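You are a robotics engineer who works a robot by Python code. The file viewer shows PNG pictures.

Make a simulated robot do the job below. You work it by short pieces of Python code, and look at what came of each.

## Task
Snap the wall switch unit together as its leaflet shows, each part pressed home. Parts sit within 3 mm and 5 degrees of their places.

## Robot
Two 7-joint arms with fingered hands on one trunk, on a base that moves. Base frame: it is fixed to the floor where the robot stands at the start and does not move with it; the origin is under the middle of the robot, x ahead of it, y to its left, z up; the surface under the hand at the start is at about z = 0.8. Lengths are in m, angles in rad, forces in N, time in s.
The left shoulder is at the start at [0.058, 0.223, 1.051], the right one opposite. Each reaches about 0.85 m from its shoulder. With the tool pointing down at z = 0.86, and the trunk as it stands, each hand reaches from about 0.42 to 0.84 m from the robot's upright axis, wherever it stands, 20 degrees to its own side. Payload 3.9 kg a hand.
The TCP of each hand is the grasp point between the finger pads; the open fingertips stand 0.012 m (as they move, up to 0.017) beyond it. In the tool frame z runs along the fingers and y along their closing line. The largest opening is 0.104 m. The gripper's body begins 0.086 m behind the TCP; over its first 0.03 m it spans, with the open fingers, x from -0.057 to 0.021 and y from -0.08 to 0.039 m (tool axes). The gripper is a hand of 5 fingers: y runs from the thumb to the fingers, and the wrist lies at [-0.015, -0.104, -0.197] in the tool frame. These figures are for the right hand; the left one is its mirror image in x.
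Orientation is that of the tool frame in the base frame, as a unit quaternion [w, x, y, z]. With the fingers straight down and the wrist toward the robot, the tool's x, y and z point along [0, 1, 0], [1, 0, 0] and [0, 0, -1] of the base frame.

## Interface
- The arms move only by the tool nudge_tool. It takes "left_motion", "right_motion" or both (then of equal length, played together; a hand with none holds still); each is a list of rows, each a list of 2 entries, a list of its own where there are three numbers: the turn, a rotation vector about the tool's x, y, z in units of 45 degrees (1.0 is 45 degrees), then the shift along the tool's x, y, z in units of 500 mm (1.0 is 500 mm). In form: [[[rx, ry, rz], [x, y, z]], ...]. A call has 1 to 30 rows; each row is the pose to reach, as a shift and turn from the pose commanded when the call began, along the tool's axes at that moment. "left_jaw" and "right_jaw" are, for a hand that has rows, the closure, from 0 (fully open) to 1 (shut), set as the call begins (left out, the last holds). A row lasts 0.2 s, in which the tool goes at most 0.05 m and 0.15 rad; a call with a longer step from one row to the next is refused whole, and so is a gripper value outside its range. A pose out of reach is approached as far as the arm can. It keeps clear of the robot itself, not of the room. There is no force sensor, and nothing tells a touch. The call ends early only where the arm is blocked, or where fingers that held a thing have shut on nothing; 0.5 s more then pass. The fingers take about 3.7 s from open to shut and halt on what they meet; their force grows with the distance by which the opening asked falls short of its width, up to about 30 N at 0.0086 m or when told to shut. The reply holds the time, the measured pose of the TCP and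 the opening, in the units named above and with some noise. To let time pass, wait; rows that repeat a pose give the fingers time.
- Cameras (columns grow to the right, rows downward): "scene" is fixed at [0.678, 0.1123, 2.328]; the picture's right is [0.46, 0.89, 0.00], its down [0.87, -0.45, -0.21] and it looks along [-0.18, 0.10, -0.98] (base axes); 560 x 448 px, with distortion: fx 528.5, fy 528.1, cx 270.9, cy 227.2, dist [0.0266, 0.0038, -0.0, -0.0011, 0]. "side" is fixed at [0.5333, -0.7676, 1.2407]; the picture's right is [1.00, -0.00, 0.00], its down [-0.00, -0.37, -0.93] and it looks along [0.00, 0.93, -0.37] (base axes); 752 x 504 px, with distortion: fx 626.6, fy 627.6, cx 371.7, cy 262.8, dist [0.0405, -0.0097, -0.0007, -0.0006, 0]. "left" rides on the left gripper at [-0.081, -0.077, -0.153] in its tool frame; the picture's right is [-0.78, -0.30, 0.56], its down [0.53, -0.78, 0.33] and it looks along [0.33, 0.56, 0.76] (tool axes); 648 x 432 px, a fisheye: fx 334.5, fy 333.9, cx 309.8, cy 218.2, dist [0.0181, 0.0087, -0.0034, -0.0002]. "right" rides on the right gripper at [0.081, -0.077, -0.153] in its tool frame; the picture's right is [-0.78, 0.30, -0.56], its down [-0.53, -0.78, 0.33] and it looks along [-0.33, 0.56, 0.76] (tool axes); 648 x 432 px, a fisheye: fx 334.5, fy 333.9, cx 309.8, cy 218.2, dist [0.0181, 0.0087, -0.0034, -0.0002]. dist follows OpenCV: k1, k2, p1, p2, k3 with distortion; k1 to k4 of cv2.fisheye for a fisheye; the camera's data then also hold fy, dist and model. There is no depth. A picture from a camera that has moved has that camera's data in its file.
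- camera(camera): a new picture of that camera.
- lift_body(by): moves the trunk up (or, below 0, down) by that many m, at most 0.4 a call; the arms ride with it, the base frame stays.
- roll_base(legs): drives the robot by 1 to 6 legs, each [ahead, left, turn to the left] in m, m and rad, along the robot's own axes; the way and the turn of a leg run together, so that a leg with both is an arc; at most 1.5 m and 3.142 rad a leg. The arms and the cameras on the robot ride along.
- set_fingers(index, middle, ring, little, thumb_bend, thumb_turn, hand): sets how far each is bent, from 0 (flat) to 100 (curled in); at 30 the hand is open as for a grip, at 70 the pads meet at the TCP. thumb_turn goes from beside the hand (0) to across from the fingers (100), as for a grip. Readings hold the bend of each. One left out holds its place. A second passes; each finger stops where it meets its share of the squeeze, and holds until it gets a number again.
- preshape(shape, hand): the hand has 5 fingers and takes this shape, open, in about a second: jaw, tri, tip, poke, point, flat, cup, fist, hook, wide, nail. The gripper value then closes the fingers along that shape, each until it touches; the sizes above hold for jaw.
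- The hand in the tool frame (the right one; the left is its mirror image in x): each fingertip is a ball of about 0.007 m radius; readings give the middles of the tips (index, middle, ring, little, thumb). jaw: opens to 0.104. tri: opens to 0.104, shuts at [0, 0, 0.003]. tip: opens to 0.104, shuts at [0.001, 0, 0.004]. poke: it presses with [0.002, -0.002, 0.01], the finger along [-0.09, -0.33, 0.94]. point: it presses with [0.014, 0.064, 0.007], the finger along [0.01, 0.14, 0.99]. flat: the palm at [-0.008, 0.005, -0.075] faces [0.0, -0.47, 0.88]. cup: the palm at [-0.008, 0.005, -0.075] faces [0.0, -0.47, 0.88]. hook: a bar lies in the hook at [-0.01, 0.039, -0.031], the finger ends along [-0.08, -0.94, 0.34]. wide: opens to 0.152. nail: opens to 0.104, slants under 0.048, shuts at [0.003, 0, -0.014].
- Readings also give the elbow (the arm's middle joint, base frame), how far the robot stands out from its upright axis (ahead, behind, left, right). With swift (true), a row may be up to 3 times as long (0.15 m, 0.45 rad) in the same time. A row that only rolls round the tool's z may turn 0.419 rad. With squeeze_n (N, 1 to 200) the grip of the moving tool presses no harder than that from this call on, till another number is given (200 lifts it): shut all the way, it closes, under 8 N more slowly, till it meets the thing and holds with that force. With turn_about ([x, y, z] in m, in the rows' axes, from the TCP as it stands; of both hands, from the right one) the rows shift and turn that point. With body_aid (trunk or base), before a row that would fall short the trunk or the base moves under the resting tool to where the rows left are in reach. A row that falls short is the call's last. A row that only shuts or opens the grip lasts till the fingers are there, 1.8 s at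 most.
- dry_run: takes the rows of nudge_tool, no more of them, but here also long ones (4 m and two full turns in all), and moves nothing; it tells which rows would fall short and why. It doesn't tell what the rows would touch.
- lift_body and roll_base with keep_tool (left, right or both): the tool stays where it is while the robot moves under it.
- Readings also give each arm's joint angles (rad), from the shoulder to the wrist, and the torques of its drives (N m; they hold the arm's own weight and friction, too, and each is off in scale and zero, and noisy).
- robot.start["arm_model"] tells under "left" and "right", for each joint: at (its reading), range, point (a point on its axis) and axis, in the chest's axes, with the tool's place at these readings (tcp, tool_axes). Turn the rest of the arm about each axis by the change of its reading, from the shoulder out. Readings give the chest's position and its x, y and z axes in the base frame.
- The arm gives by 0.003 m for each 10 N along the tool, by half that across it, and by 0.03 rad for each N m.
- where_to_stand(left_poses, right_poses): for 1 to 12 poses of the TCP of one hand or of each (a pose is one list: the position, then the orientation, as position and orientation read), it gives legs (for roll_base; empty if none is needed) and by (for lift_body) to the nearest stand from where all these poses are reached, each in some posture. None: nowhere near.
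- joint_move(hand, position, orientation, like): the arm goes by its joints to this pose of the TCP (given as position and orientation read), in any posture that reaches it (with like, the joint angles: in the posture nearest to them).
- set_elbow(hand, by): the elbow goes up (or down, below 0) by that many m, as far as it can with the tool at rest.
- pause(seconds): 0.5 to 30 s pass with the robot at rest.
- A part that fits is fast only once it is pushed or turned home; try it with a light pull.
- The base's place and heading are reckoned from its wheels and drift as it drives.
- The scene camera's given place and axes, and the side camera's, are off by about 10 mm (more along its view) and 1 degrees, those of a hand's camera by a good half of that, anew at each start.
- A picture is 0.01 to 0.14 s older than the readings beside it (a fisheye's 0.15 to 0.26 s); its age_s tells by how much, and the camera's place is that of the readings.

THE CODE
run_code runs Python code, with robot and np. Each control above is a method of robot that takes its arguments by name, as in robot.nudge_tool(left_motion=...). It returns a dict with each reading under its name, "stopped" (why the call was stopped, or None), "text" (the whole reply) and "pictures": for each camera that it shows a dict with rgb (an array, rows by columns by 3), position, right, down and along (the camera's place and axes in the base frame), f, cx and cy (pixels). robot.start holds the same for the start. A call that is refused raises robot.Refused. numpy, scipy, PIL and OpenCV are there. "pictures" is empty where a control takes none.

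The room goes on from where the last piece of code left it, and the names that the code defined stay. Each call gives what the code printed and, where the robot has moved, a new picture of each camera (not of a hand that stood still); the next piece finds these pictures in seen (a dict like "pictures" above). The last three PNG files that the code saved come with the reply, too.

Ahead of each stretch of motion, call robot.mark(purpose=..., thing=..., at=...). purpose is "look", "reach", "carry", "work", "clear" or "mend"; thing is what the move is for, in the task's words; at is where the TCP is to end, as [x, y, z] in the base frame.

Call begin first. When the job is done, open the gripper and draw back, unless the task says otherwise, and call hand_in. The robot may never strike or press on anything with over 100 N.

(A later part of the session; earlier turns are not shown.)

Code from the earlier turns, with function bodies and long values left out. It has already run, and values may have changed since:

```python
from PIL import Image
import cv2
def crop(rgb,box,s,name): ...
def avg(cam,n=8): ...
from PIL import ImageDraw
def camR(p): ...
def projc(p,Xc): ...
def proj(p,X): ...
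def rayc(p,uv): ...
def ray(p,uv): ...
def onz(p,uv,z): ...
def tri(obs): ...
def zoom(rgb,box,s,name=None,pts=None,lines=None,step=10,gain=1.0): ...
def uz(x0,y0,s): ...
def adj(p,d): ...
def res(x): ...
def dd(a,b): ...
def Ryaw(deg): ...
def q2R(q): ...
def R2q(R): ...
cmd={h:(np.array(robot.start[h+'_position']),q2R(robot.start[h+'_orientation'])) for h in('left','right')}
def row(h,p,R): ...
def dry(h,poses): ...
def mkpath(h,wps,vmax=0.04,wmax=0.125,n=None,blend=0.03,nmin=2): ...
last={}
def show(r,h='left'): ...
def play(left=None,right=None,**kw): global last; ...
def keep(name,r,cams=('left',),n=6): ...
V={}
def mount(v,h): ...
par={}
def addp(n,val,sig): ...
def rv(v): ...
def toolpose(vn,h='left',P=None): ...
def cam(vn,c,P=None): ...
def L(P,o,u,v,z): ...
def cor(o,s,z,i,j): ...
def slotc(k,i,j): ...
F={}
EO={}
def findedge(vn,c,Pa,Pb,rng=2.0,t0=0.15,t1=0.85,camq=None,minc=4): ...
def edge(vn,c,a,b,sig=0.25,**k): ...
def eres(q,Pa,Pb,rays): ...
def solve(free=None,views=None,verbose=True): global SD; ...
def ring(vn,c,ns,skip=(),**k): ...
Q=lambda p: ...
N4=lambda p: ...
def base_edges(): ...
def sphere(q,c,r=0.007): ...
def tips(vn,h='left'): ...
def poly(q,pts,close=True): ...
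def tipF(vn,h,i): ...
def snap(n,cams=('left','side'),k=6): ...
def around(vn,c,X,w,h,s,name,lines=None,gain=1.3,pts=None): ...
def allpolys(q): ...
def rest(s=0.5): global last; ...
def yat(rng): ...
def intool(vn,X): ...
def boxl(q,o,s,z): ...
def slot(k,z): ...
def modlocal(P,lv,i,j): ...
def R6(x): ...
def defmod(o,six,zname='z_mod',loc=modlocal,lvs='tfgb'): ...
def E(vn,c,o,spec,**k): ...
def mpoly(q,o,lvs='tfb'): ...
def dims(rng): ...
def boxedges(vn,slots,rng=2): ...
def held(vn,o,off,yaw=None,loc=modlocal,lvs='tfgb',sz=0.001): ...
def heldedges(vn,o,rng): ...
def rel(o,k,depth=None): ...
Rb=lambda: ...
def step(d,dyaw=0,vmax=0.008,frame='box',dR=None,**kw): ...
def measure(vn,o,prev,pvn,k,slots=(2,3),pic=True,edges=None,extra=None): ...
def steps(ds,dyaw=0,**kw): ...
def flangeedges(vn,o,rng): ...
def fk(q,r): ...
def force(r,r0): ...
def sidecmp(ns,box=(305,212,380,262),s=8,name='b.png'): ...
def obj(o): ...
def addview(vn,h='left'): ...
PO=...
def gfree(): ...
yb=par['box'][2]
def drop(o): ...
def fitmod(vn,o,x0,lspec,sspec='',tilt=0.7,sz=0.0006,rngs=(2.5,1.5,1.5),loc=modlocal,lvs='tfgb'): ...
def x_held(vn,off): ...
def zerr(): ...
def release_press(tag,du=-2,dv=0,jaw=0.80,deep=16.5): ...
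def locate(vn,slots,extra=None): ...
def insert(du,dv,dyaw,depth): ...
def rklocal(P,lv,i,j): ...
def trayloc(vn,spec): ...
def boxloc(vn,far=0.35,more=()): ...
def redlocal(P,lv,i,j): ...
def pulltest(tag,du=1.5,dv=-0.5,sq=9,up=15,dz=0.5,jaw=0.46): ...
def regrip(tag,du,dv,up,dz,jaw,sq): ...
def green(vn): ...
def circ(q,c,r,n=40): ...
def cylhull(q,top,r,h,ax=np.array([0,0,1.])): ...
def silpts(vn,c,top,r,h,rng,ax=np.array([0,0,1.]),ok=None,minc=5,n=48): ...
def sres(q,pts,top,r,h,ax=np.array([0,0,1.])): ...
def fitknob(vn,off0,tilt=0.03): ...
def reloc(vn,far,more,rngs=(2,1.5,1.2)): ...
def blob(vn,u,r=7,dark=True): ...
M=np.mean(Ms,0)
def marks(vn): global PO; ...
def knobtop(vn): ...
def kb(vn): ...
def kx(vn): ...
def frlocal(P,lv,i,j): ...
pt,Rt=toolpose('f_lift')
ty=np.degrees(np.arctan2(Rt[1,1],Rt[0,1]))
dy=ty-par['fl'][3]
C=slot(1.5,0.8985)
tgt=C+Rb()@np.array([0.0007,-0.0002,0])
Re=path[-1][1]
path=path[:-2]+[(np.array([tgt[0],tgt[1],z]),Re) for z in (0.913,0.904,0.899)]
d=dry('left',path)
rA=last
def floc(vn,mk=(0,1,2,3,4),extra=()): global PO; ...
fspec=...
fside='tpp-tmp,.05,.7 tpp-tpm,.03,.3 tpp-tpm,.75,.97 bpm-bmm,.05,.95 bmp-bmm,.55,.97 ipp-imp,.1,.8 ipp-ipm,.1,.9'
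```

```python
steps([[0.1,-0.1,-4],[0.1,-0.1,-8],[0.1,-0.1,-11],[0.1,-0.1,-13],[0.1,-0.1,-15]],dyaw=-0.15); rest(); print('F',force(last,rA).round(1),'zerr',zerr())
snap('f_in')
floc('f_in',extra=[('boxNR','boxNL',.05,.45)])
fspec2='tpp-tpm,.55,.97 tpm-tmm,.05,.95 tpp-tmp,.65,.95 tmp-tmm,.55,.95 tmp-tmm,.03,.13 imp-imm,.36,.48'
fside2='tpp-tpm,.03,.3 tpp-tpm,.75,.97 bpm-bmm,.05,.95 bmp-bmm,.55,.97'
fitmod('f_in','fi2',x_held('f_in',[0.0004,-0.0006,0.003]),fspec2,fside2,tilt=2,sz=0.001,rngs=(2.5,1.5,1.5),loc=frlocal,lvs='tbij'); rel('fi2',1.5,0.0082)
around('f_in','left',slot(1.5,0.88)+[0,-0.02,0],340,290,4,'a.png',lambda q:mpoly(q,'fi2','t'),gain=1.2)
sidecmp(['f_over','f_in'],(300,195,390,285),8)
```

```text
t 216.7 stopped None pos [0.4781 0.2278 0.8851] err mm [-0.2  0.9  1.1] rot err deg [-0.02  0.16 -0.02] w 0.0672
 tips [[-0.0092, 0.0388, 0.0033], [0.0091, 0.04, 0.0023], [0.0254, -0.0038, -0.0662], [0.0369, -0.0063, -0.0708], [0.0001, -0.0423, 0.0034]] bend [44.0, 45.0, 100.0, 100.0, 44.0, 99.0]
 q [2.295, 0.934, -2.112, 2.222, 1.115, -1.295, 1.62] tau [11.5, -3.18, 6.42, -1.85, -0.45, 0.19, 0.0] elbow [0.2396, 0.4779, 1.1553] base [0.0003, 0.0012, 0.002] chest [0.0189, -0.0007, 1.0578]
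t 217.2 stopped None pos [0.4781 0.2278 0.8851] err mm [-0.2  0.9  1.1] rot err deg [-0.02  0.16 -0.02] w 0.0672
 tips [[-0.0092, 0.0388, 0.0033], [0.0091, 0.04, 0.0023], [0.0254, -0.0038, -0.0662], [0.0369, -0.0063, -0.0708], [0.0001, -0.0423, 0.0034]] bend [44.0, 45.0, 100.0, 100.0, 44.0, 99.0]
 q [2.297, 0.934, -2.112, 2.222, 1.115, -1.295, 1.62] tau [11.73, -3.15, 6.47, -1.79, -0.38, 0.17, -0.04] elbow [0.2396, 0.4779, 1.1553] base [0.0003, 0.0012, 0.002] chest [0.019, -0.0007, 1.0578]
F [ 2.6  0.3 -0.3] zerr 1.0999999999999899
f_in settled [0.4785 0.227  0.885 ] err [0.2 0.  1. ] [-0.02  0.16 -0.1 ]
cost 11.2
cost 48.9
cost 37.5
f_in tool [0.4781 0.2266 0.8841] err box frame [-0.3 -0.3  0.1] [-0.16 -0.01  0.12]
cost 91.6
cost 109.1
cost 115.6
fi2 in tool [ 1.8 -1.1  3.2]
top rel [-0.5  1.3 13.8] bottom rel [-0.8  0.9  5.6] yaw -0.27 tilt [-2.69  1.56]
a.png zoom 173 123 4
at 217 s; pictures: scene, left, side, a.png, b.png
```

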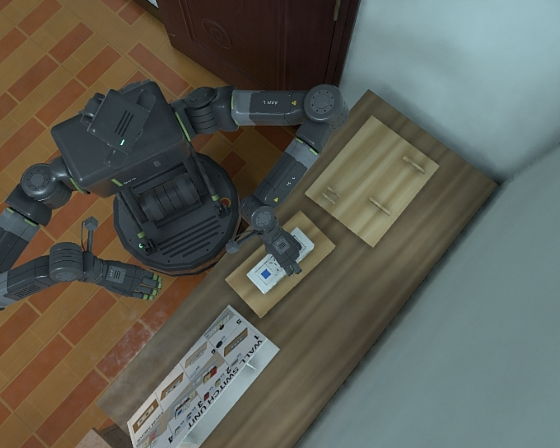

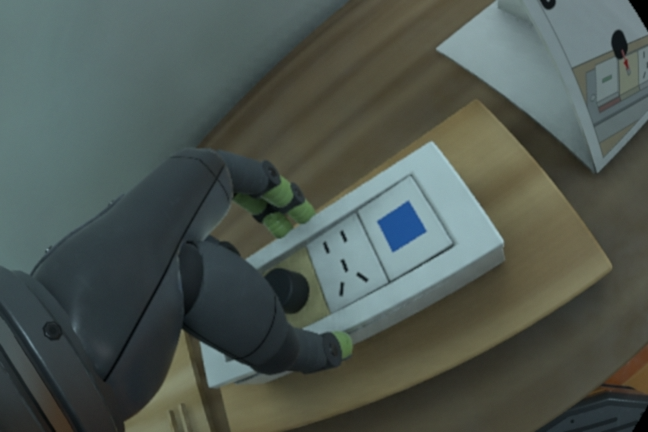

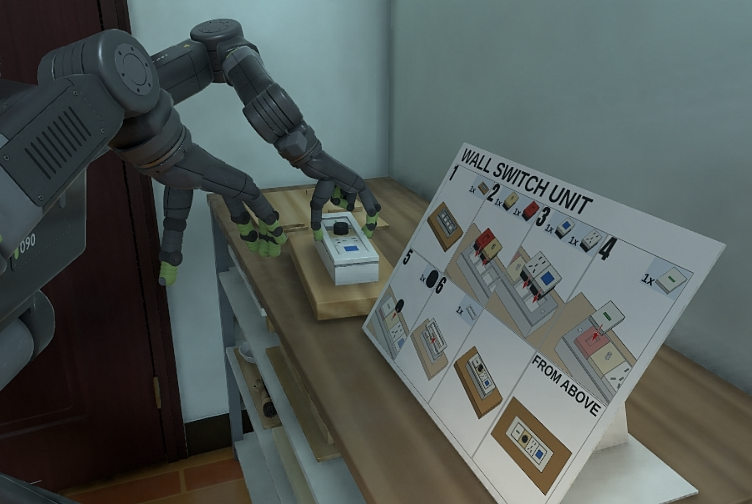

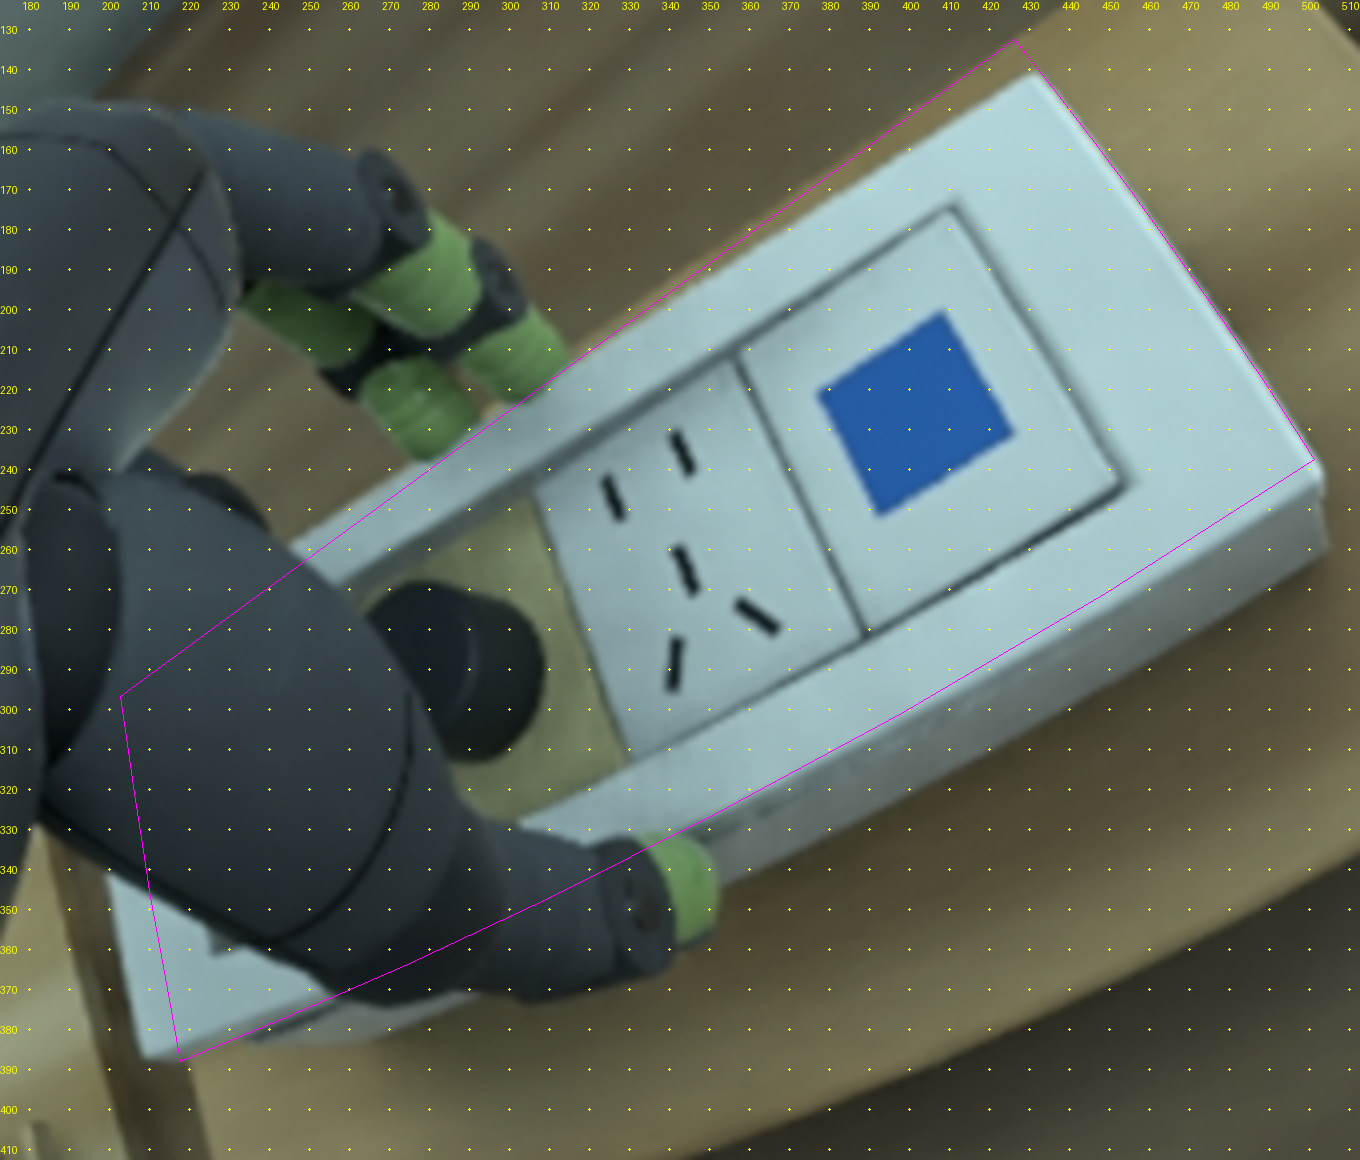

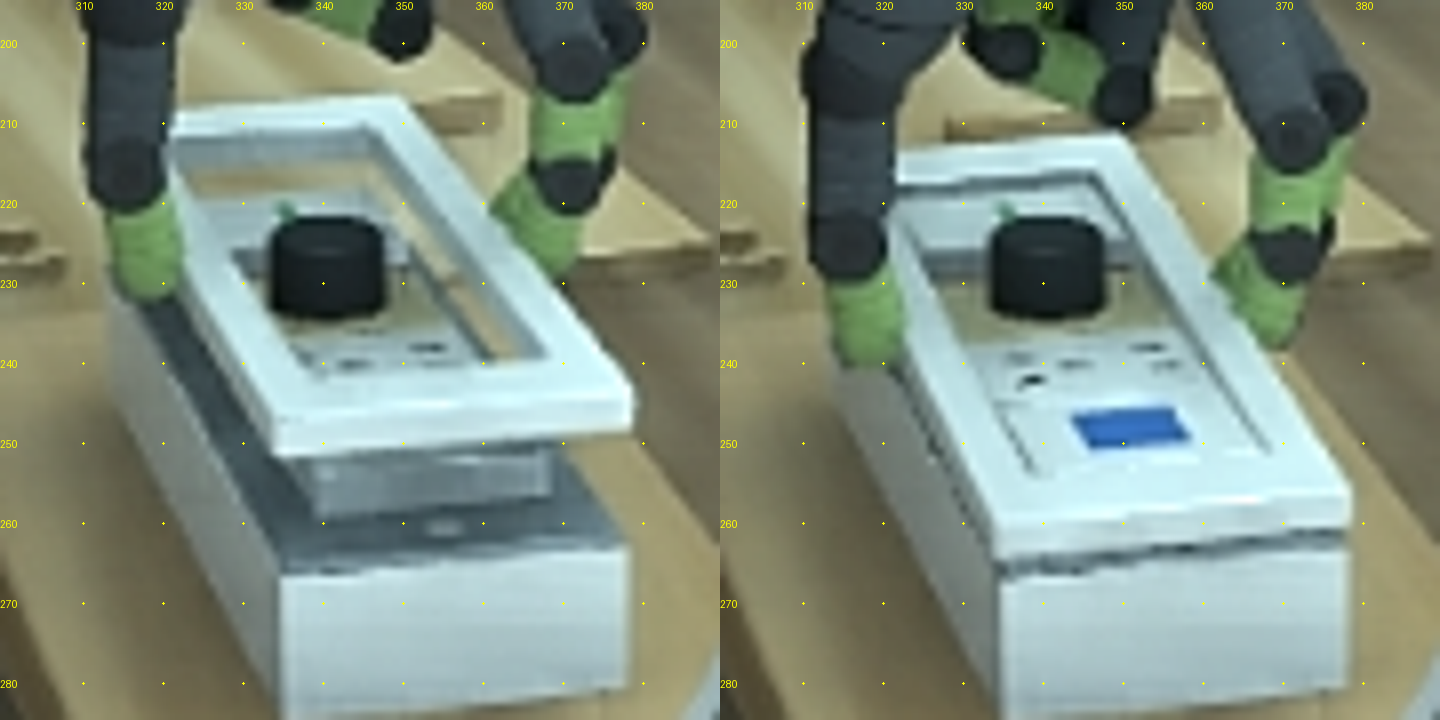

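```python
x0=x_held('f_in',[0.0004,-0.001,0.002]); x0[4]=3.3
fitmod('f_in','fi2',x0,fspec2,fside2+' tpp-tmp,.05,.7',tilt=2,sz=0.0015,rngs=(3,2,1.5,1.5),loc=frlocal,lvs='tbij'); rel('fi2',1.5,0.0082); print(SD['fi2'])
def corners(o,lvs='j'):
    for lv in lvs:
        for c in('pp','mp','pm','mm'): print(lv+c,(Rb().T@(F[f'{o}:{lv}{c}'](par)-slot(1.5,par['z_box']))*1000).round(1))
corners('fi2'); corners('rs','t'); corners('bs','t')
around('f_in','left',slot(1.5,0.88)+[0,-0.02,0],340,290,4,'a.png',lambda q:mpoly(q,'fi2','ti'),gain=1.2)
around('f_in','side',slot(1.5,0.88),90,80,12,'b.png',lambda q:mpoly(q,'fi2','tib'),gain=1.1)
zoom(V['f_in']['side']['rgb'],(315,205,365,245),22,'c.png',gain=1.1)
print(green('f_in'),green('f_over'),green('f_lift'))
```

```text
cost 100.0
cost 86.7
cost 83.9
cost 84.6
fi2 in tool [ 0.9 -1.   2.2]
top rel [-0.4  0.3 14.7] bottom rel [-0.5  0.8  6.5] yaw -0.33 tilt [2.87 0.49]
[0.0001 0.0001 0.0002 0.0743 0.1287 0.2515]
jpp [24.2 77.1 10.2]
jmp [-24.3  77.4  10.6]
jpm [ 23.3 -75.9   2.5]
jmm [-25.2 -75.6   2.9]
tpp [23.1 75.6  9.5]
tmp [-24.1  75.3   9.5]
tpm [23.4 38.4  9.5]
tmm [-23.8  38.    9.5]
tpp [ 23.8 -37.7   9.5]
tmp [-23.4 -37.7   9.6]
tpm [ 23.8 -75.    9.5]
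tmm [-23.4 -75.    9.6]
a.png zoom 173 123 4
b.png zoom 297 195 12
[335.1893 220.8729] [335.2035 220.7994] [335.2574 220.8272]
at 217 s; pictures: a.png, b.png, c.png
```

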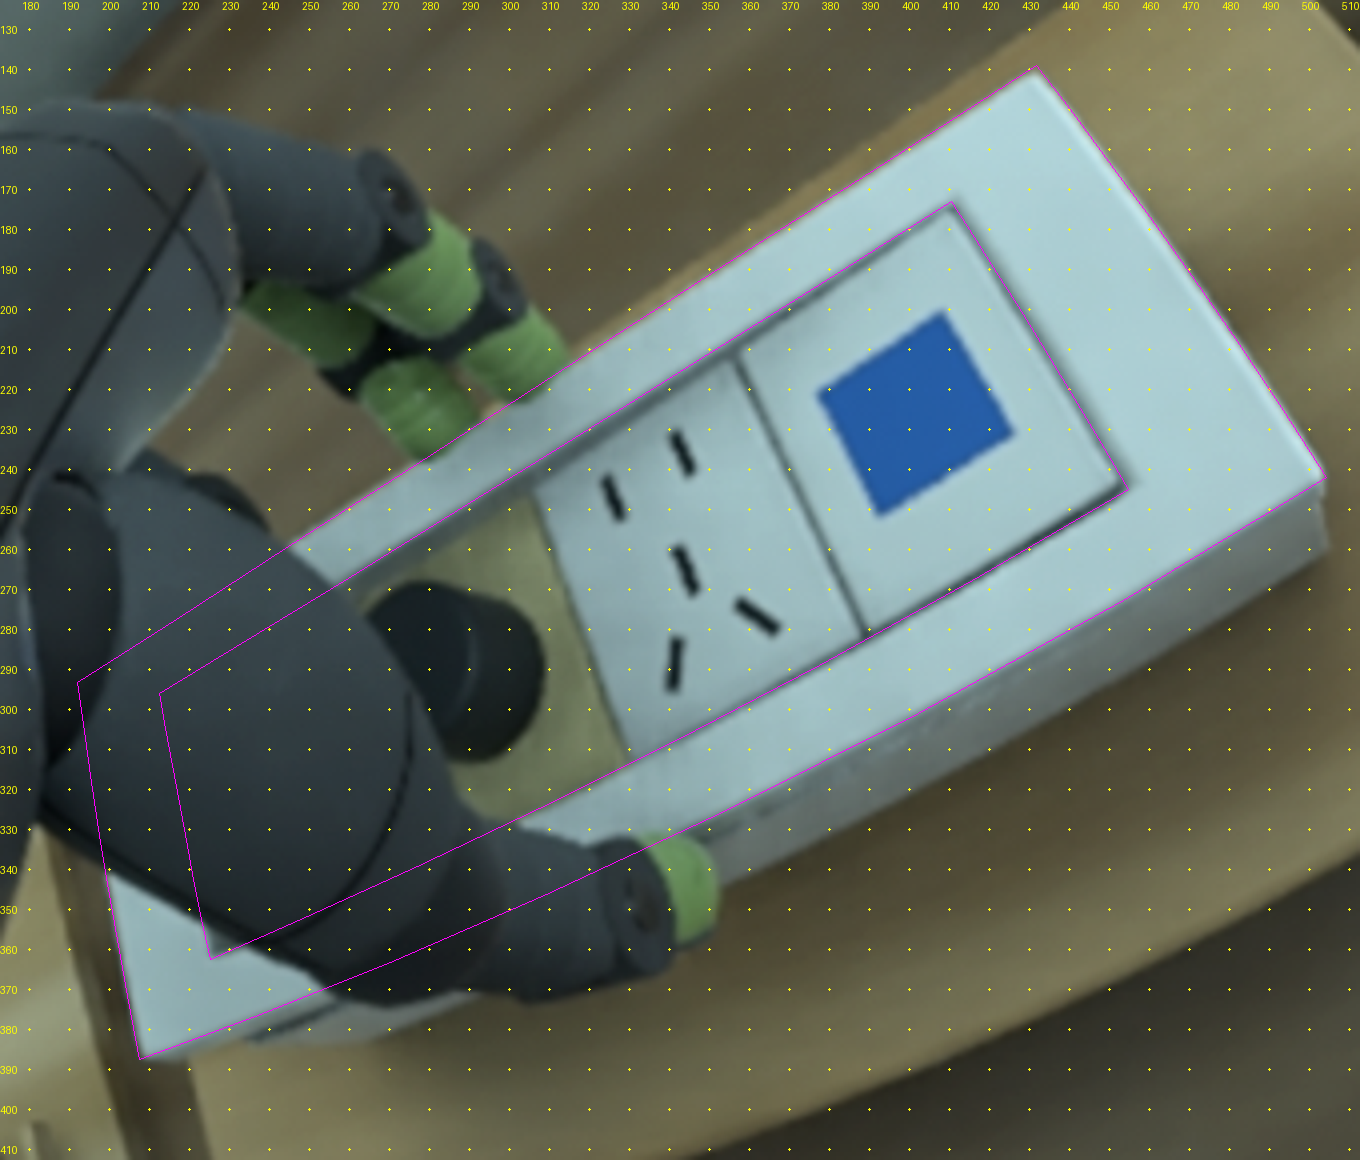

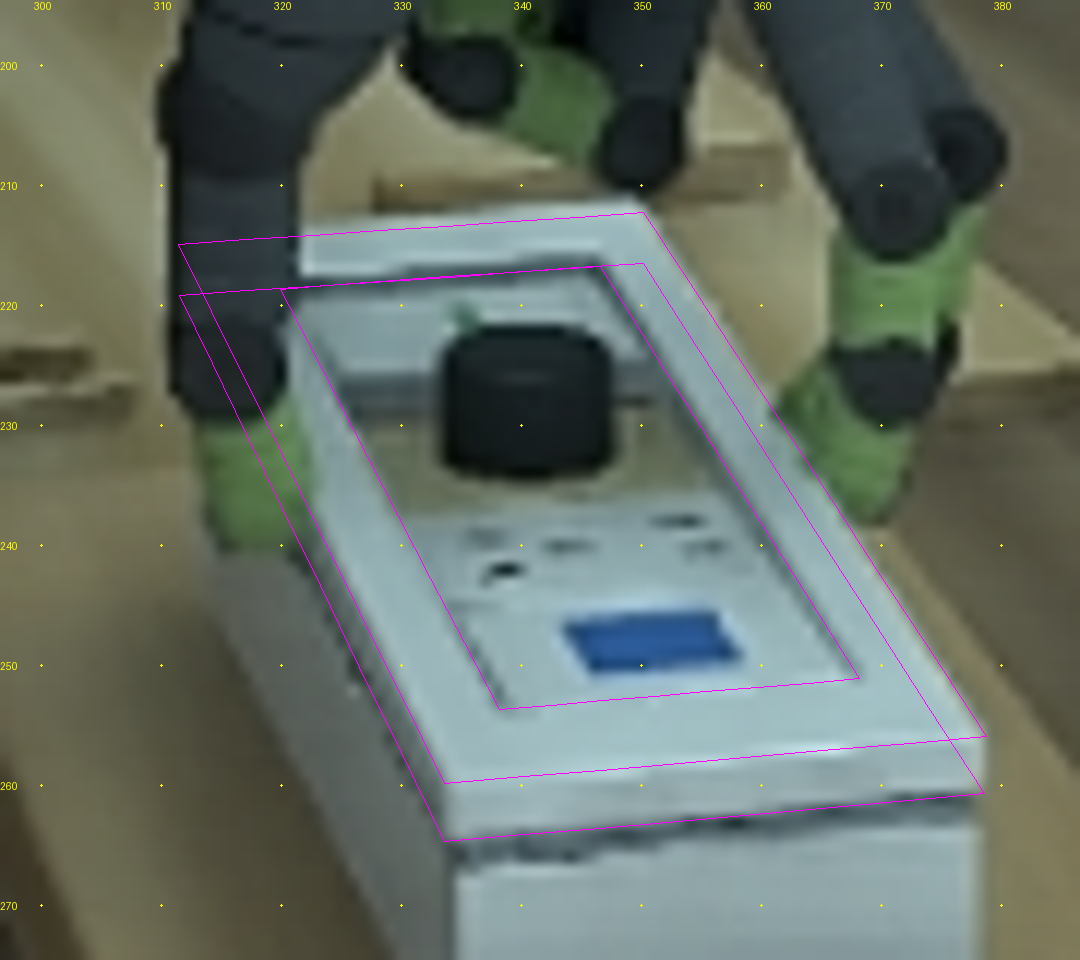

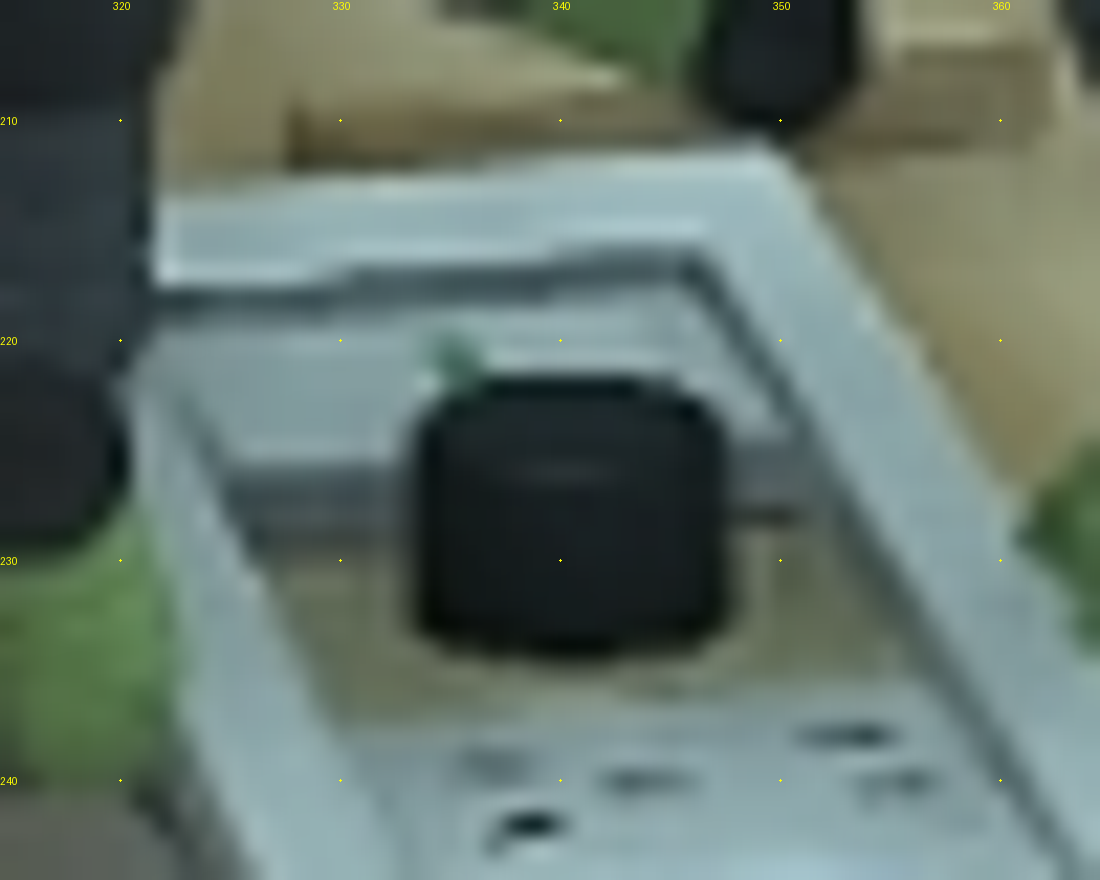

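```python
fitmod('f_over','fo',x_held('f_over',[0.0004,-0.0006,0.0025]),fspec2,fside2+' tpp-tmp,.05,.7',tilt=2,sz=0.0015,rngs=(2,1.5,1.5),loc=frlocal,lvs='tbij'); rel('fo',1.5,0.0082); corners('fo')
import matplotlib; matplotlib.use('Agg')
```

```text
cost 78.6
cost 74.2
cost 73.8
fo in tool [ 0.4 -0.8  2.3]
top rel [-0.4  0.4 29.7] bottom rel [-0.5  0.3 21.5] yaw 0.07 tilt [-0.55  0.94]
jpp [23.6 77.  20.4]
jmp [-24.8  76.9  21.2]
jpm [ 23.8 -76.2  21.9]
jmm [-24.6 -76.3  22.7]
Traceback (most recent call last):
  File "code91", line 2, in <module>
    import matplotlib; matplotlib.use('Agg')
    ^^^^^^^^^^^^^^^^^
ModuleNotFoundError: No module named 'matplotlib'
at 217 s; pictures: none, as the robot has not moved
```

```python
def rect(vn,c,z,ur=(-45,45),vr=(-105,105),s=7,gain=1.3):
    q=cam(vn,c); us=np.arange(ur[1],ur[0],-1/s); vs=np.arange(vr[1],vr[0],-1/s)
    Vv,Uu=np.meshgrid(vs,us); X=slot(1.5,z)+(Rb()@np.stack([Uu.ravel(),Vv.ravel(),0*Uu.ravel()])/1000).T
    px=proj(q,X).reshape(*Uu.shape,2).astype(np.float32)
    im=cv2.remap(V[vn][c]['rgb'],px[...,0],px[...,1],cv2.INTER_CUBIC); return im,us,vs
import cv2
im,us,vs=rect('f_in','left',0.8767)
I=Image.fromarray(np.clip(im*1.3,0,255).astype(np.uint8)); d=ImageDraw.Draw(I)
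for v in range(-100,101,10): d.text(((105-v)*7-8,0),str(v),fill=(255,255,0))
for u in range(-40,41,10): d.text((0,(45-u)*7-5),str(u),fill=(255,255,0))
for v in range(-100,101,10):
    for u in(-23.6,23.6): x,y=(105-v)*7,(45-u)*7; d.ellipse((x-1,y-1,x+1,y+1),fill=(255,0,255))
for u in range(-20,21,10): x,y=(105+75.5)*7,(45-u)*7; d.ellipse((x-1,y-1,x+1,y+1),fill=(255,0,255))
I.save('a.png')
g=im.astype(float).mean(2)
for v0 in(-70,-60,-45,-30,-15,-5,10):
    m=np.abs(vs-v0)<3; pr=g[:,m].mean(1)
    print(v0,'far',np.interp(np.arange(21,29.1,.5),us[::-1],pr[::-1]).round(0).astype(int).tolist())
for v0 in(-70,-60,-45,-30,-15,-5,10):
    m=np.abs(vs-v0)<3; pr=g[:,m].mean(1)
    print(v0,'near',np.interp(np.arange(-27,-18.9,.5),us[::-1],pr[::-1]).round(0).astype(int).tolist())
m=(np.abs(us)<20); pr=g[m].mean(0)
for c in(-76,-38,0): print(c,np.interp(np.arange(c-3,c+3.1,.5),vs[::-1],pr[::-1]).round(0).astype(int).tolist())
rp=[robot.camera(camera='right')['pictures']['right'] for i in range(6)]
Image.fromarray(np.mean([r['rgb'] for r in rp],0).astype(np.uint8)).resize((1296,864),Image.BICUBIC).save('b.png')
```

```text
-70 far [157, 158, 157, 148, 132, 116, 114, 129, 148, 160, 165, 166, 166, 165, 165, 166, 166]
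-60 far [151, 151, 149, 140, 122, 102, 96, 109, 130, 148, 158, 162, 162, 162, 162, 162, 162]
-45 far [137, 137, 135, 129, 114, 95, 83, 86, 101, 122, 140, 151, 157, 158, 157, 157, 157]
-30 far [126, 125, 122, 116, 105, 93, 83, 82, 88, 102, 119, 134, 145, 150, 152, 152, 151]
-15 far [119, 118, 116, 110, 100, 88, 79, 75, 75, 80, 90, 104, 118, 130, 136, 138, 138]
-5 far [113, 111, 109, 103, 93, 83, 76, 73, 73, 75, 80, 90, 103, 114, 122, 125, 126]
10 far [78, 78, 76, 74, 72, 69, 68, 68, 67, 67, 69, 73, 84, 98, 112, 124, 130]
-70 near [159, 160, 162, 159, 138, 94, 60, 75, 112, 141, 155, 157, 157, 157, 157, 158, 158]
-60 near [160, 160, 161, 162, 154, 122, 79, 75, 110, 140, 153, 155, 155, 155, 156, 156, 156]
-45 near [157, 156, 156, 158, 156, 140, 104, 83, 102, 130, 145, 148, 149, 149, 150, 151, 152]
-30 near [153, 153, 154, 155, 155, 149, 124, 94, 94, 118, 134, 139, 139, 140, 142, 143, 145]
-15 near [144, 144, 144, 145, 146, 145, 135, 113, 100, 109, 123, 129, 130, 131, 133, 134, 136]
-5 near [137, 136, 135, 135, 134, 133, 129, 118, 106, 104, 110, 114, 115, 116, 117, 118, 120]
10 near [129, 129, 129, 128, 128, 128, 125, 115, 98, 84, 79, 80, 82, 83, 84, 85, 86]
-76 [164, 161, 154, 143, 130, 114, 108, 128, 154, 162, 159, 157, 158]
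-38 [150, 149, 147, 136, 113, 93, 99, 127, 147, 151, 149, 147, 147]
0 [126, 124, 118, 104, 87, 78, 81, 89, 94, 93, 92, 91, 91]
at 217 s; pictures: a.png, b.png
```

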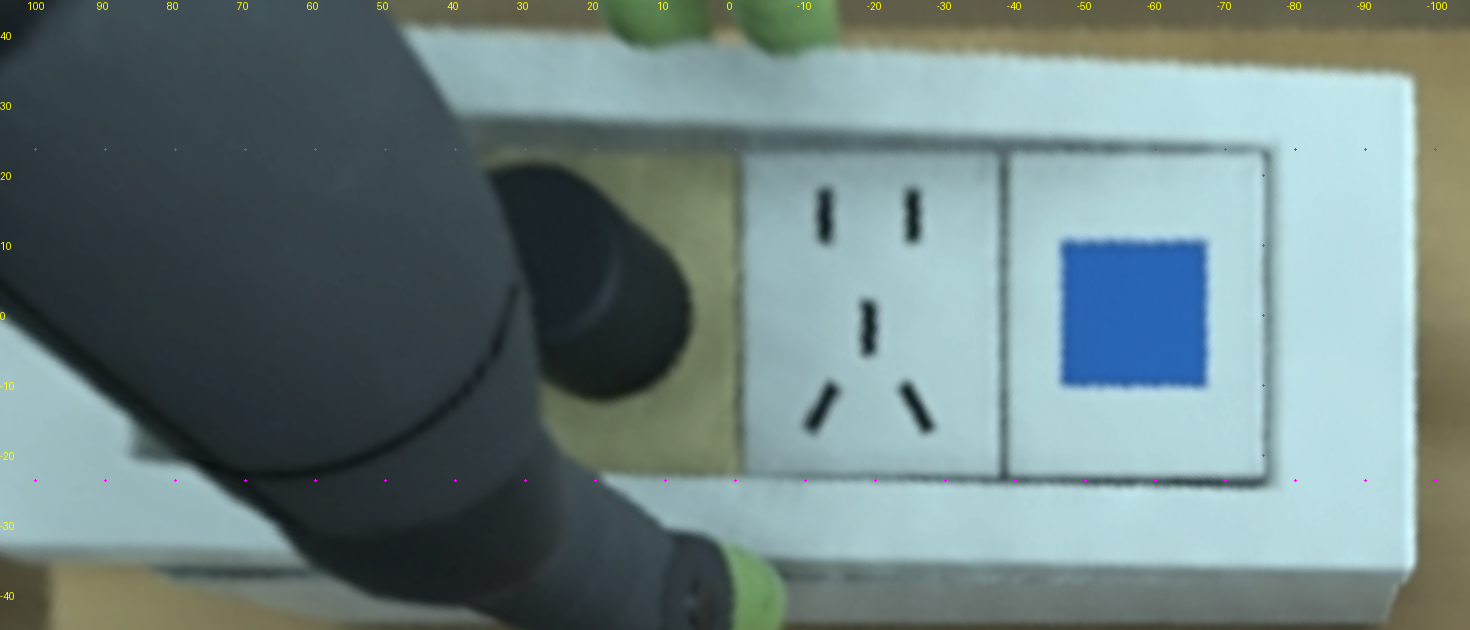

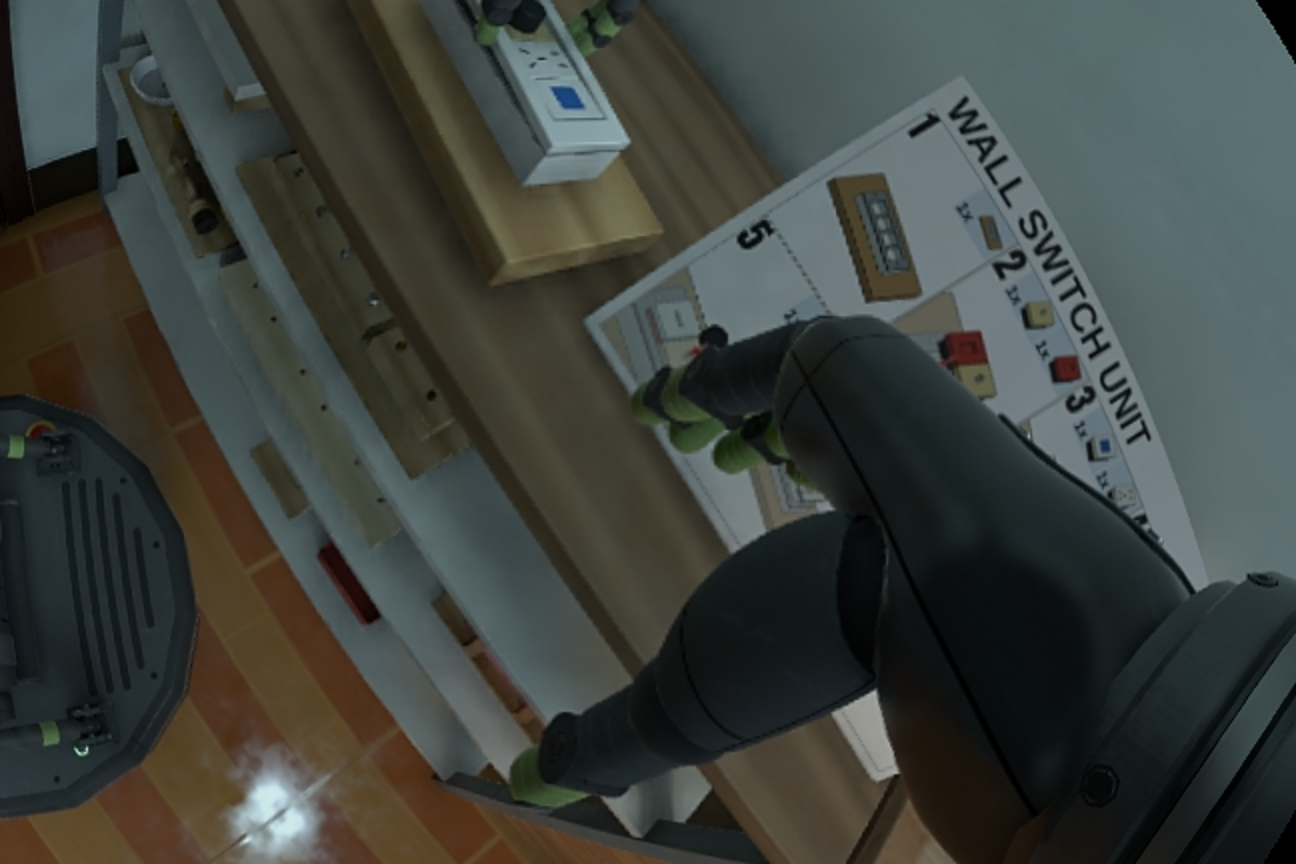

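```python
rB=last
steps([[-0.6,0.1,0],[-1.0,0.2,0],[-1.0,0.2,-1.5],[-1.0,0.2,-3.0]],dyaw=0.45); rest(); print('F',force(last,rB).round(1),'zerr',zerr())
snap('f_in2')
floc('f_in2')
def fitfr(vn,o,tilts=(0,1.5,3,4.2),zoff=0.002,ls=None,ss=None):
    import io,contextlib
    best=None
    for t in tilts:
        x0=x_held(vn,[0.0004,-0.0008,zoff]); x0[4]=t; b=io.StringIO()
        with contextlib.redirect_stdout(b): fitmod(vn,o,x0,ls or fspec2,ss or (fside2+' tpp-tmp,.05,.7'),tilt=2,sz=0.0015,rngs=(3,2,1.5,1.5),loc=frlocal,lvs='tbij')
        n=sum(len(x[0]) for k,x in EO.items() if k[2].startswith(o+':')); c=float(b.getvalue().split('cost')[-1].split()[0]); print(t,n,c,par[o].round(4))
        if best is None or n-c>best[0]: best=(n-c,par[o].copy())
    par[o]=best[1]; rel(o,1.5,0.0082); corners(o); print('in tool',(intool(vn,par[o][:3])*1000).round(1))
fitfr('f_in2','fi3')
around('f_in2','left',slot(1.5,0.88)+[0,-0.02,0],340,290,4,'a.png',lambda q:mpoly(q,'fi3','t'),gain=1.2)
sidecmp(['f_in','f_in2'],(300,195,390,285),8)
```

```text
t 218.2 stopped None pos [0.4785 0.2277 0.8844] err mm [1.2 0.8 3.4] rot err deg [-0.43  0.19 -0.21] w 0.0671
 tips [[-0.0086, 0.0413, 0.004], [0.0085, 0.0413, 0.0035], [0.0254, -0.0038, -0.0662], [0.0369, -0.0063, -0.0708], [-0.0003, -0.041, 0.0031]] bend [44.0, 44.0, 100.0, 100.0, 45.0, 100.0]
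 q [2.292, 0.934, -2.112, 2.227, 1.105, -1.302, 1.637] tau [8.88, -3.18, 4.79, -0.87, 0.16, 0.1, -0.09] elbow [0.2394, 0.4734, 1.1563] base [0.0003, 0.0012, 0.002] chest [0.0187, -0.0009, 1.0579]
t 218.7 stopped None pos [0.4785 0.2277 0.8844] err mm [1.2 0.8 3.4] rot err deg [-0.43  0.19 -0.3 ] w 0.0671
 tips [[-0.0086, 0.0413, 0.004], [0.0085, 0.0413, 0.0035], [0.0254, -0.0038, -0.0662], [0.0369, -0.0063, -0.0708], [-0.0003, -0.041, 0.0031]] bend [44.0, 44.0, 100.0, 100.0, 45.0, 100.0]
 q [2.292, 0.934, -2.112, 2.227, 1.105, -1.304, 1.637] tau [9.45, -3.74, 4.73, -1.18, 0.21, 0.1, -0.14] elbow [0.2403, 0.4738, 1.153] base [0.0003, 0.0012, 0.002] chest [0.0186, -0.0009, 1.0578]
F [0.5 0.  5.1] zerr 3.3999999999999586
f_in2 settled [0.478  0.2278 0.8838] err [0.7 0.9 2.8] [-0.41  0.1  -0.27]
cost 12.4
cost 22.7
cost 22.8
f_in2 tool [0.4776 0.227  0.8831] err box frame [0.3 0.1 2.1] [-0.1  -0.01 -0.03]
0 163 52.9 [ 0.4766  0.2284  0.8818 15.3495 -1.0479 -0.9434]
1.5 220 90.4 [ 0.477   0.2276  0.8811 15.1028  2.7331  0.7394]
3 234 54.6 [ 0.4776  0.2272  0.8802 15.4398  4.1434 -0.8754]
4.2 236 55.1 [ 0.4776  0.2272  0.8802 15.4434  4.1629 -0.8875]
top rel [ 0.2  0.2 13. ] bottom rel [0.3 0.8 4.8] yaw 0.1 tilt [ 4.16 -0.89]
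jpp [24.4 77.2 10.7]
jmp [-24.1  77.2  10. ]
jpm [ 24.7 -75.6  -0.4]
jmm [-23.7 -75.7  -1.2]
in tool [0.2 0.  3. ]
a.png zoom 173 122 4
at 219 s; pictures: scene, side, a.png, b.png
```

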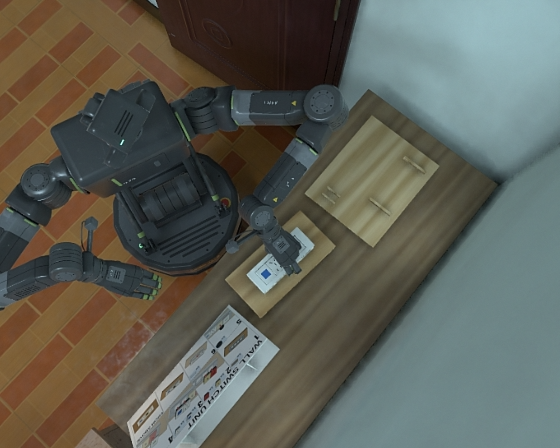

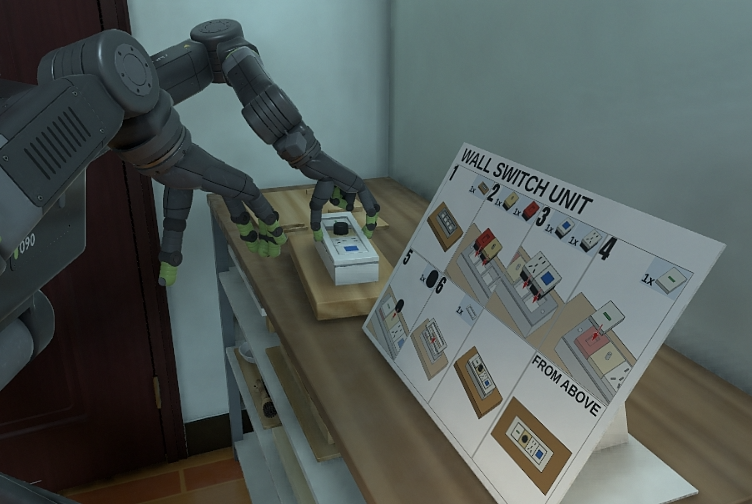

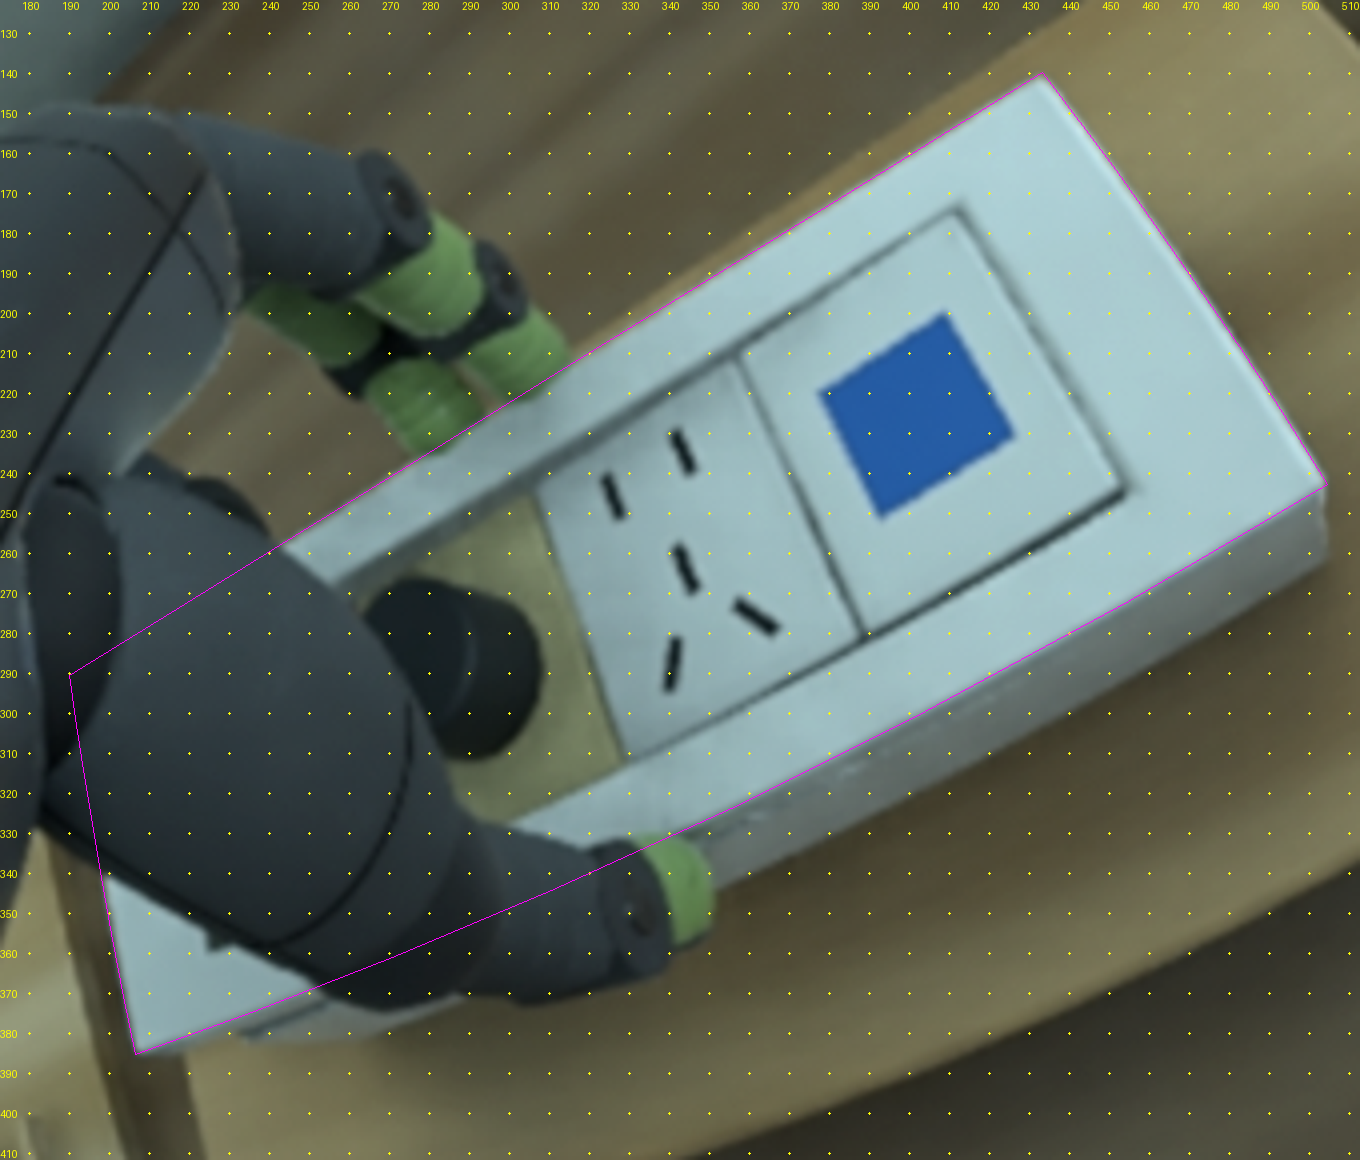

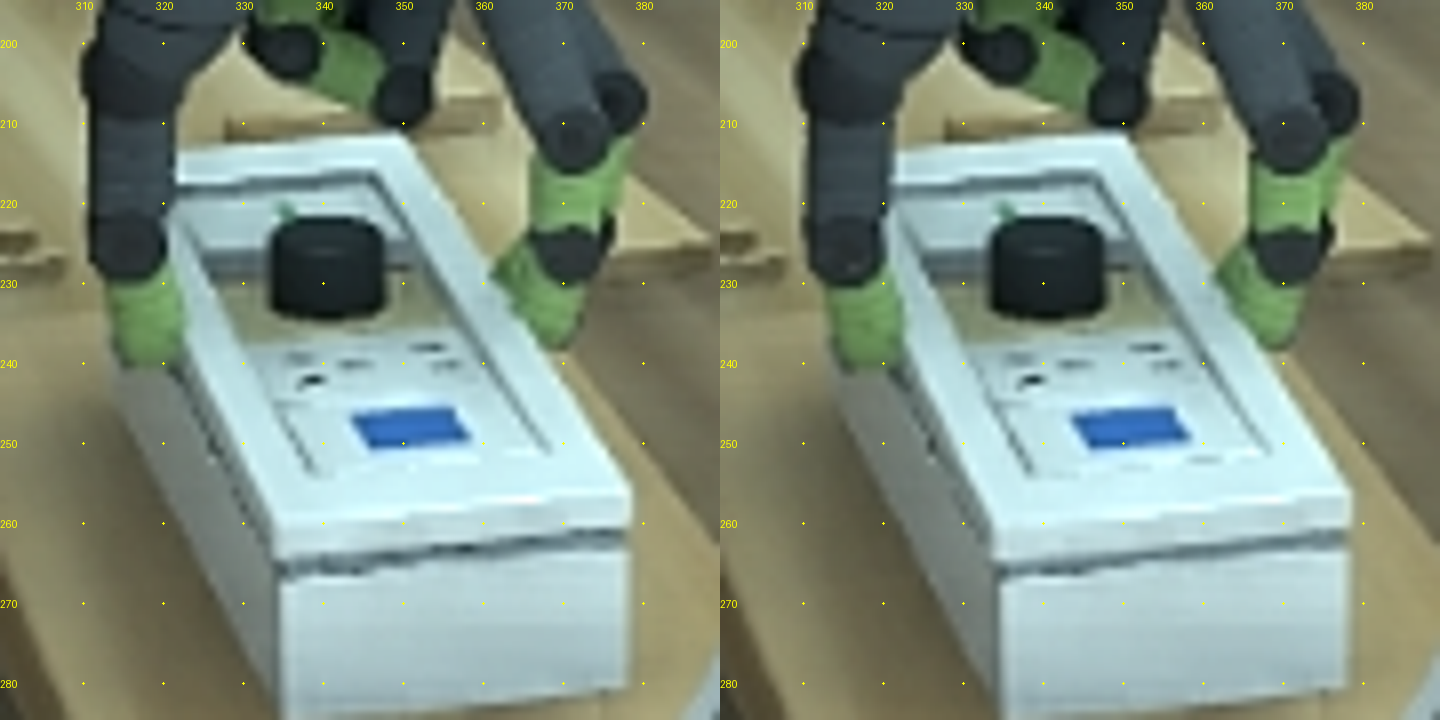

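```python
for n in V:
    if 'left' in V[n]:
        try:
            p,R=toolpose(n); d=Rb().T@(p-slot(1.5,0.8672))*1000
            if abs(d[0])<40 and abs(d[1])<120: print(n,d.round(0))
        except Exception as e: pass
```

```text
y_slot [ 1. 22. 41.]
y_rim [ 3. 21. 32.]
y_in [ 4. 21. 19.]
y_in2 [ 5. 20. 12.]
y_in3 [ 4. 19. 11.]
y_rel [ 2. 21. 32.]
y_press [ 1. 17. 22.]
y_free [ 2. 20. 26.]
y_regrip [ 5. 20. 12.]
y_pull [ 4. 19. 21.]
r_rim [ 4. 57. 33.]
r_in [ 2. 56. 12.]
r_rel [ 1. 56. 26.]
r_press [-0. 58. 20.]
r_regrip [ 1. 57. 12.]
r_pull [ 1. 57. 13.]
s_rim [  3. -19.  32.]
s_in [  2. -22.  12.]
s_rel [ -0. -20.  28.]
s_press [  1. -20.  20.]
s_regrip [  0. -18.  11.]
s_pull [  0. -19.  11.]
b_rim [  1. -56.  30.]
b_in [  4. -56.  13.]
b_rel [  1. -56.  27.]
b_press [  0. -58.  21.]
b_regrip [  4. -57.  10.]
b_pull [  2. -57.  13.]
k_rim [-2. 57. 26.]
k_in [ 1. 56. 17.]
k_rel [ 2. 57. 32.]
k_press [ 1. 57. 29.]
k_regrip [ 2. 58. 18.]
k_pull [ 2. 57. 21.]
k_rim2 [-0. 57. 27.]
k2_rel [ 1. 57. 32.]
k2_press [ 0. 57. 29.]
k2_free [ 2. 59. 18.]
k2_regrip [ 2. 59. 18.]
k2_pull [ 2. 58. 19.]
n_rim [ 5. 20. 39.]
n_rim2 [ 2. 19. 36.]
n_in [ 3. 18. 32.]
n_in2 [ 2. 16. 29.]
n_in3 [ 2. 16. 22.]
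n_rel [-2. 19. 43.]
n_press [-1. 15. 36.]
n_press2 [-1. 17. 36.]
n_free [ 2. 17. 23.]
n_regrip [ 2. 17. 22.]
n_pull [ 1. 17. 23.]
f_over [ 0.  0. 32.]
f_in [ 1. -1. 17.]
f_in2 [ 0. -0. 16.]
at 219 s; pictures: none, as the robot has not moved
```

```python
ims=[]
for n in ['r_rel','r_pull','k_rim','k_rel','k2_rel','k2_free']:
    im,us,vs=rect(n,'left',0.8767,ur=(-34,34),vr=(-20,85),s=7)
    I=Image.fromarray(np.clip(im*1.6,0,255).astype(np.uint8)); d=ImageDraw.Draw(I); d.text((5,15),n,fill=(255,255,0))
    for v in range(-10,81,10):
        d.text(((85-v)*7-8,0),str(v),fill=(255,255,0))
        for u in(-23.6,23.6): x,y=(85-v)*7,(34-u)*7; d.ellipse((x-1,y-1,x+1,y+1),fill=(0,255,255))
    ims.append(I)
w,h=ims[0].size; O=Image.new('RGB',(2*w,3*h))
for i,a in enumerate(ims): O.paste(a,(w*(i%2),h*(i//2)))
O.save('a.png')
```

```text
at 219 s; pictures: a.png
```

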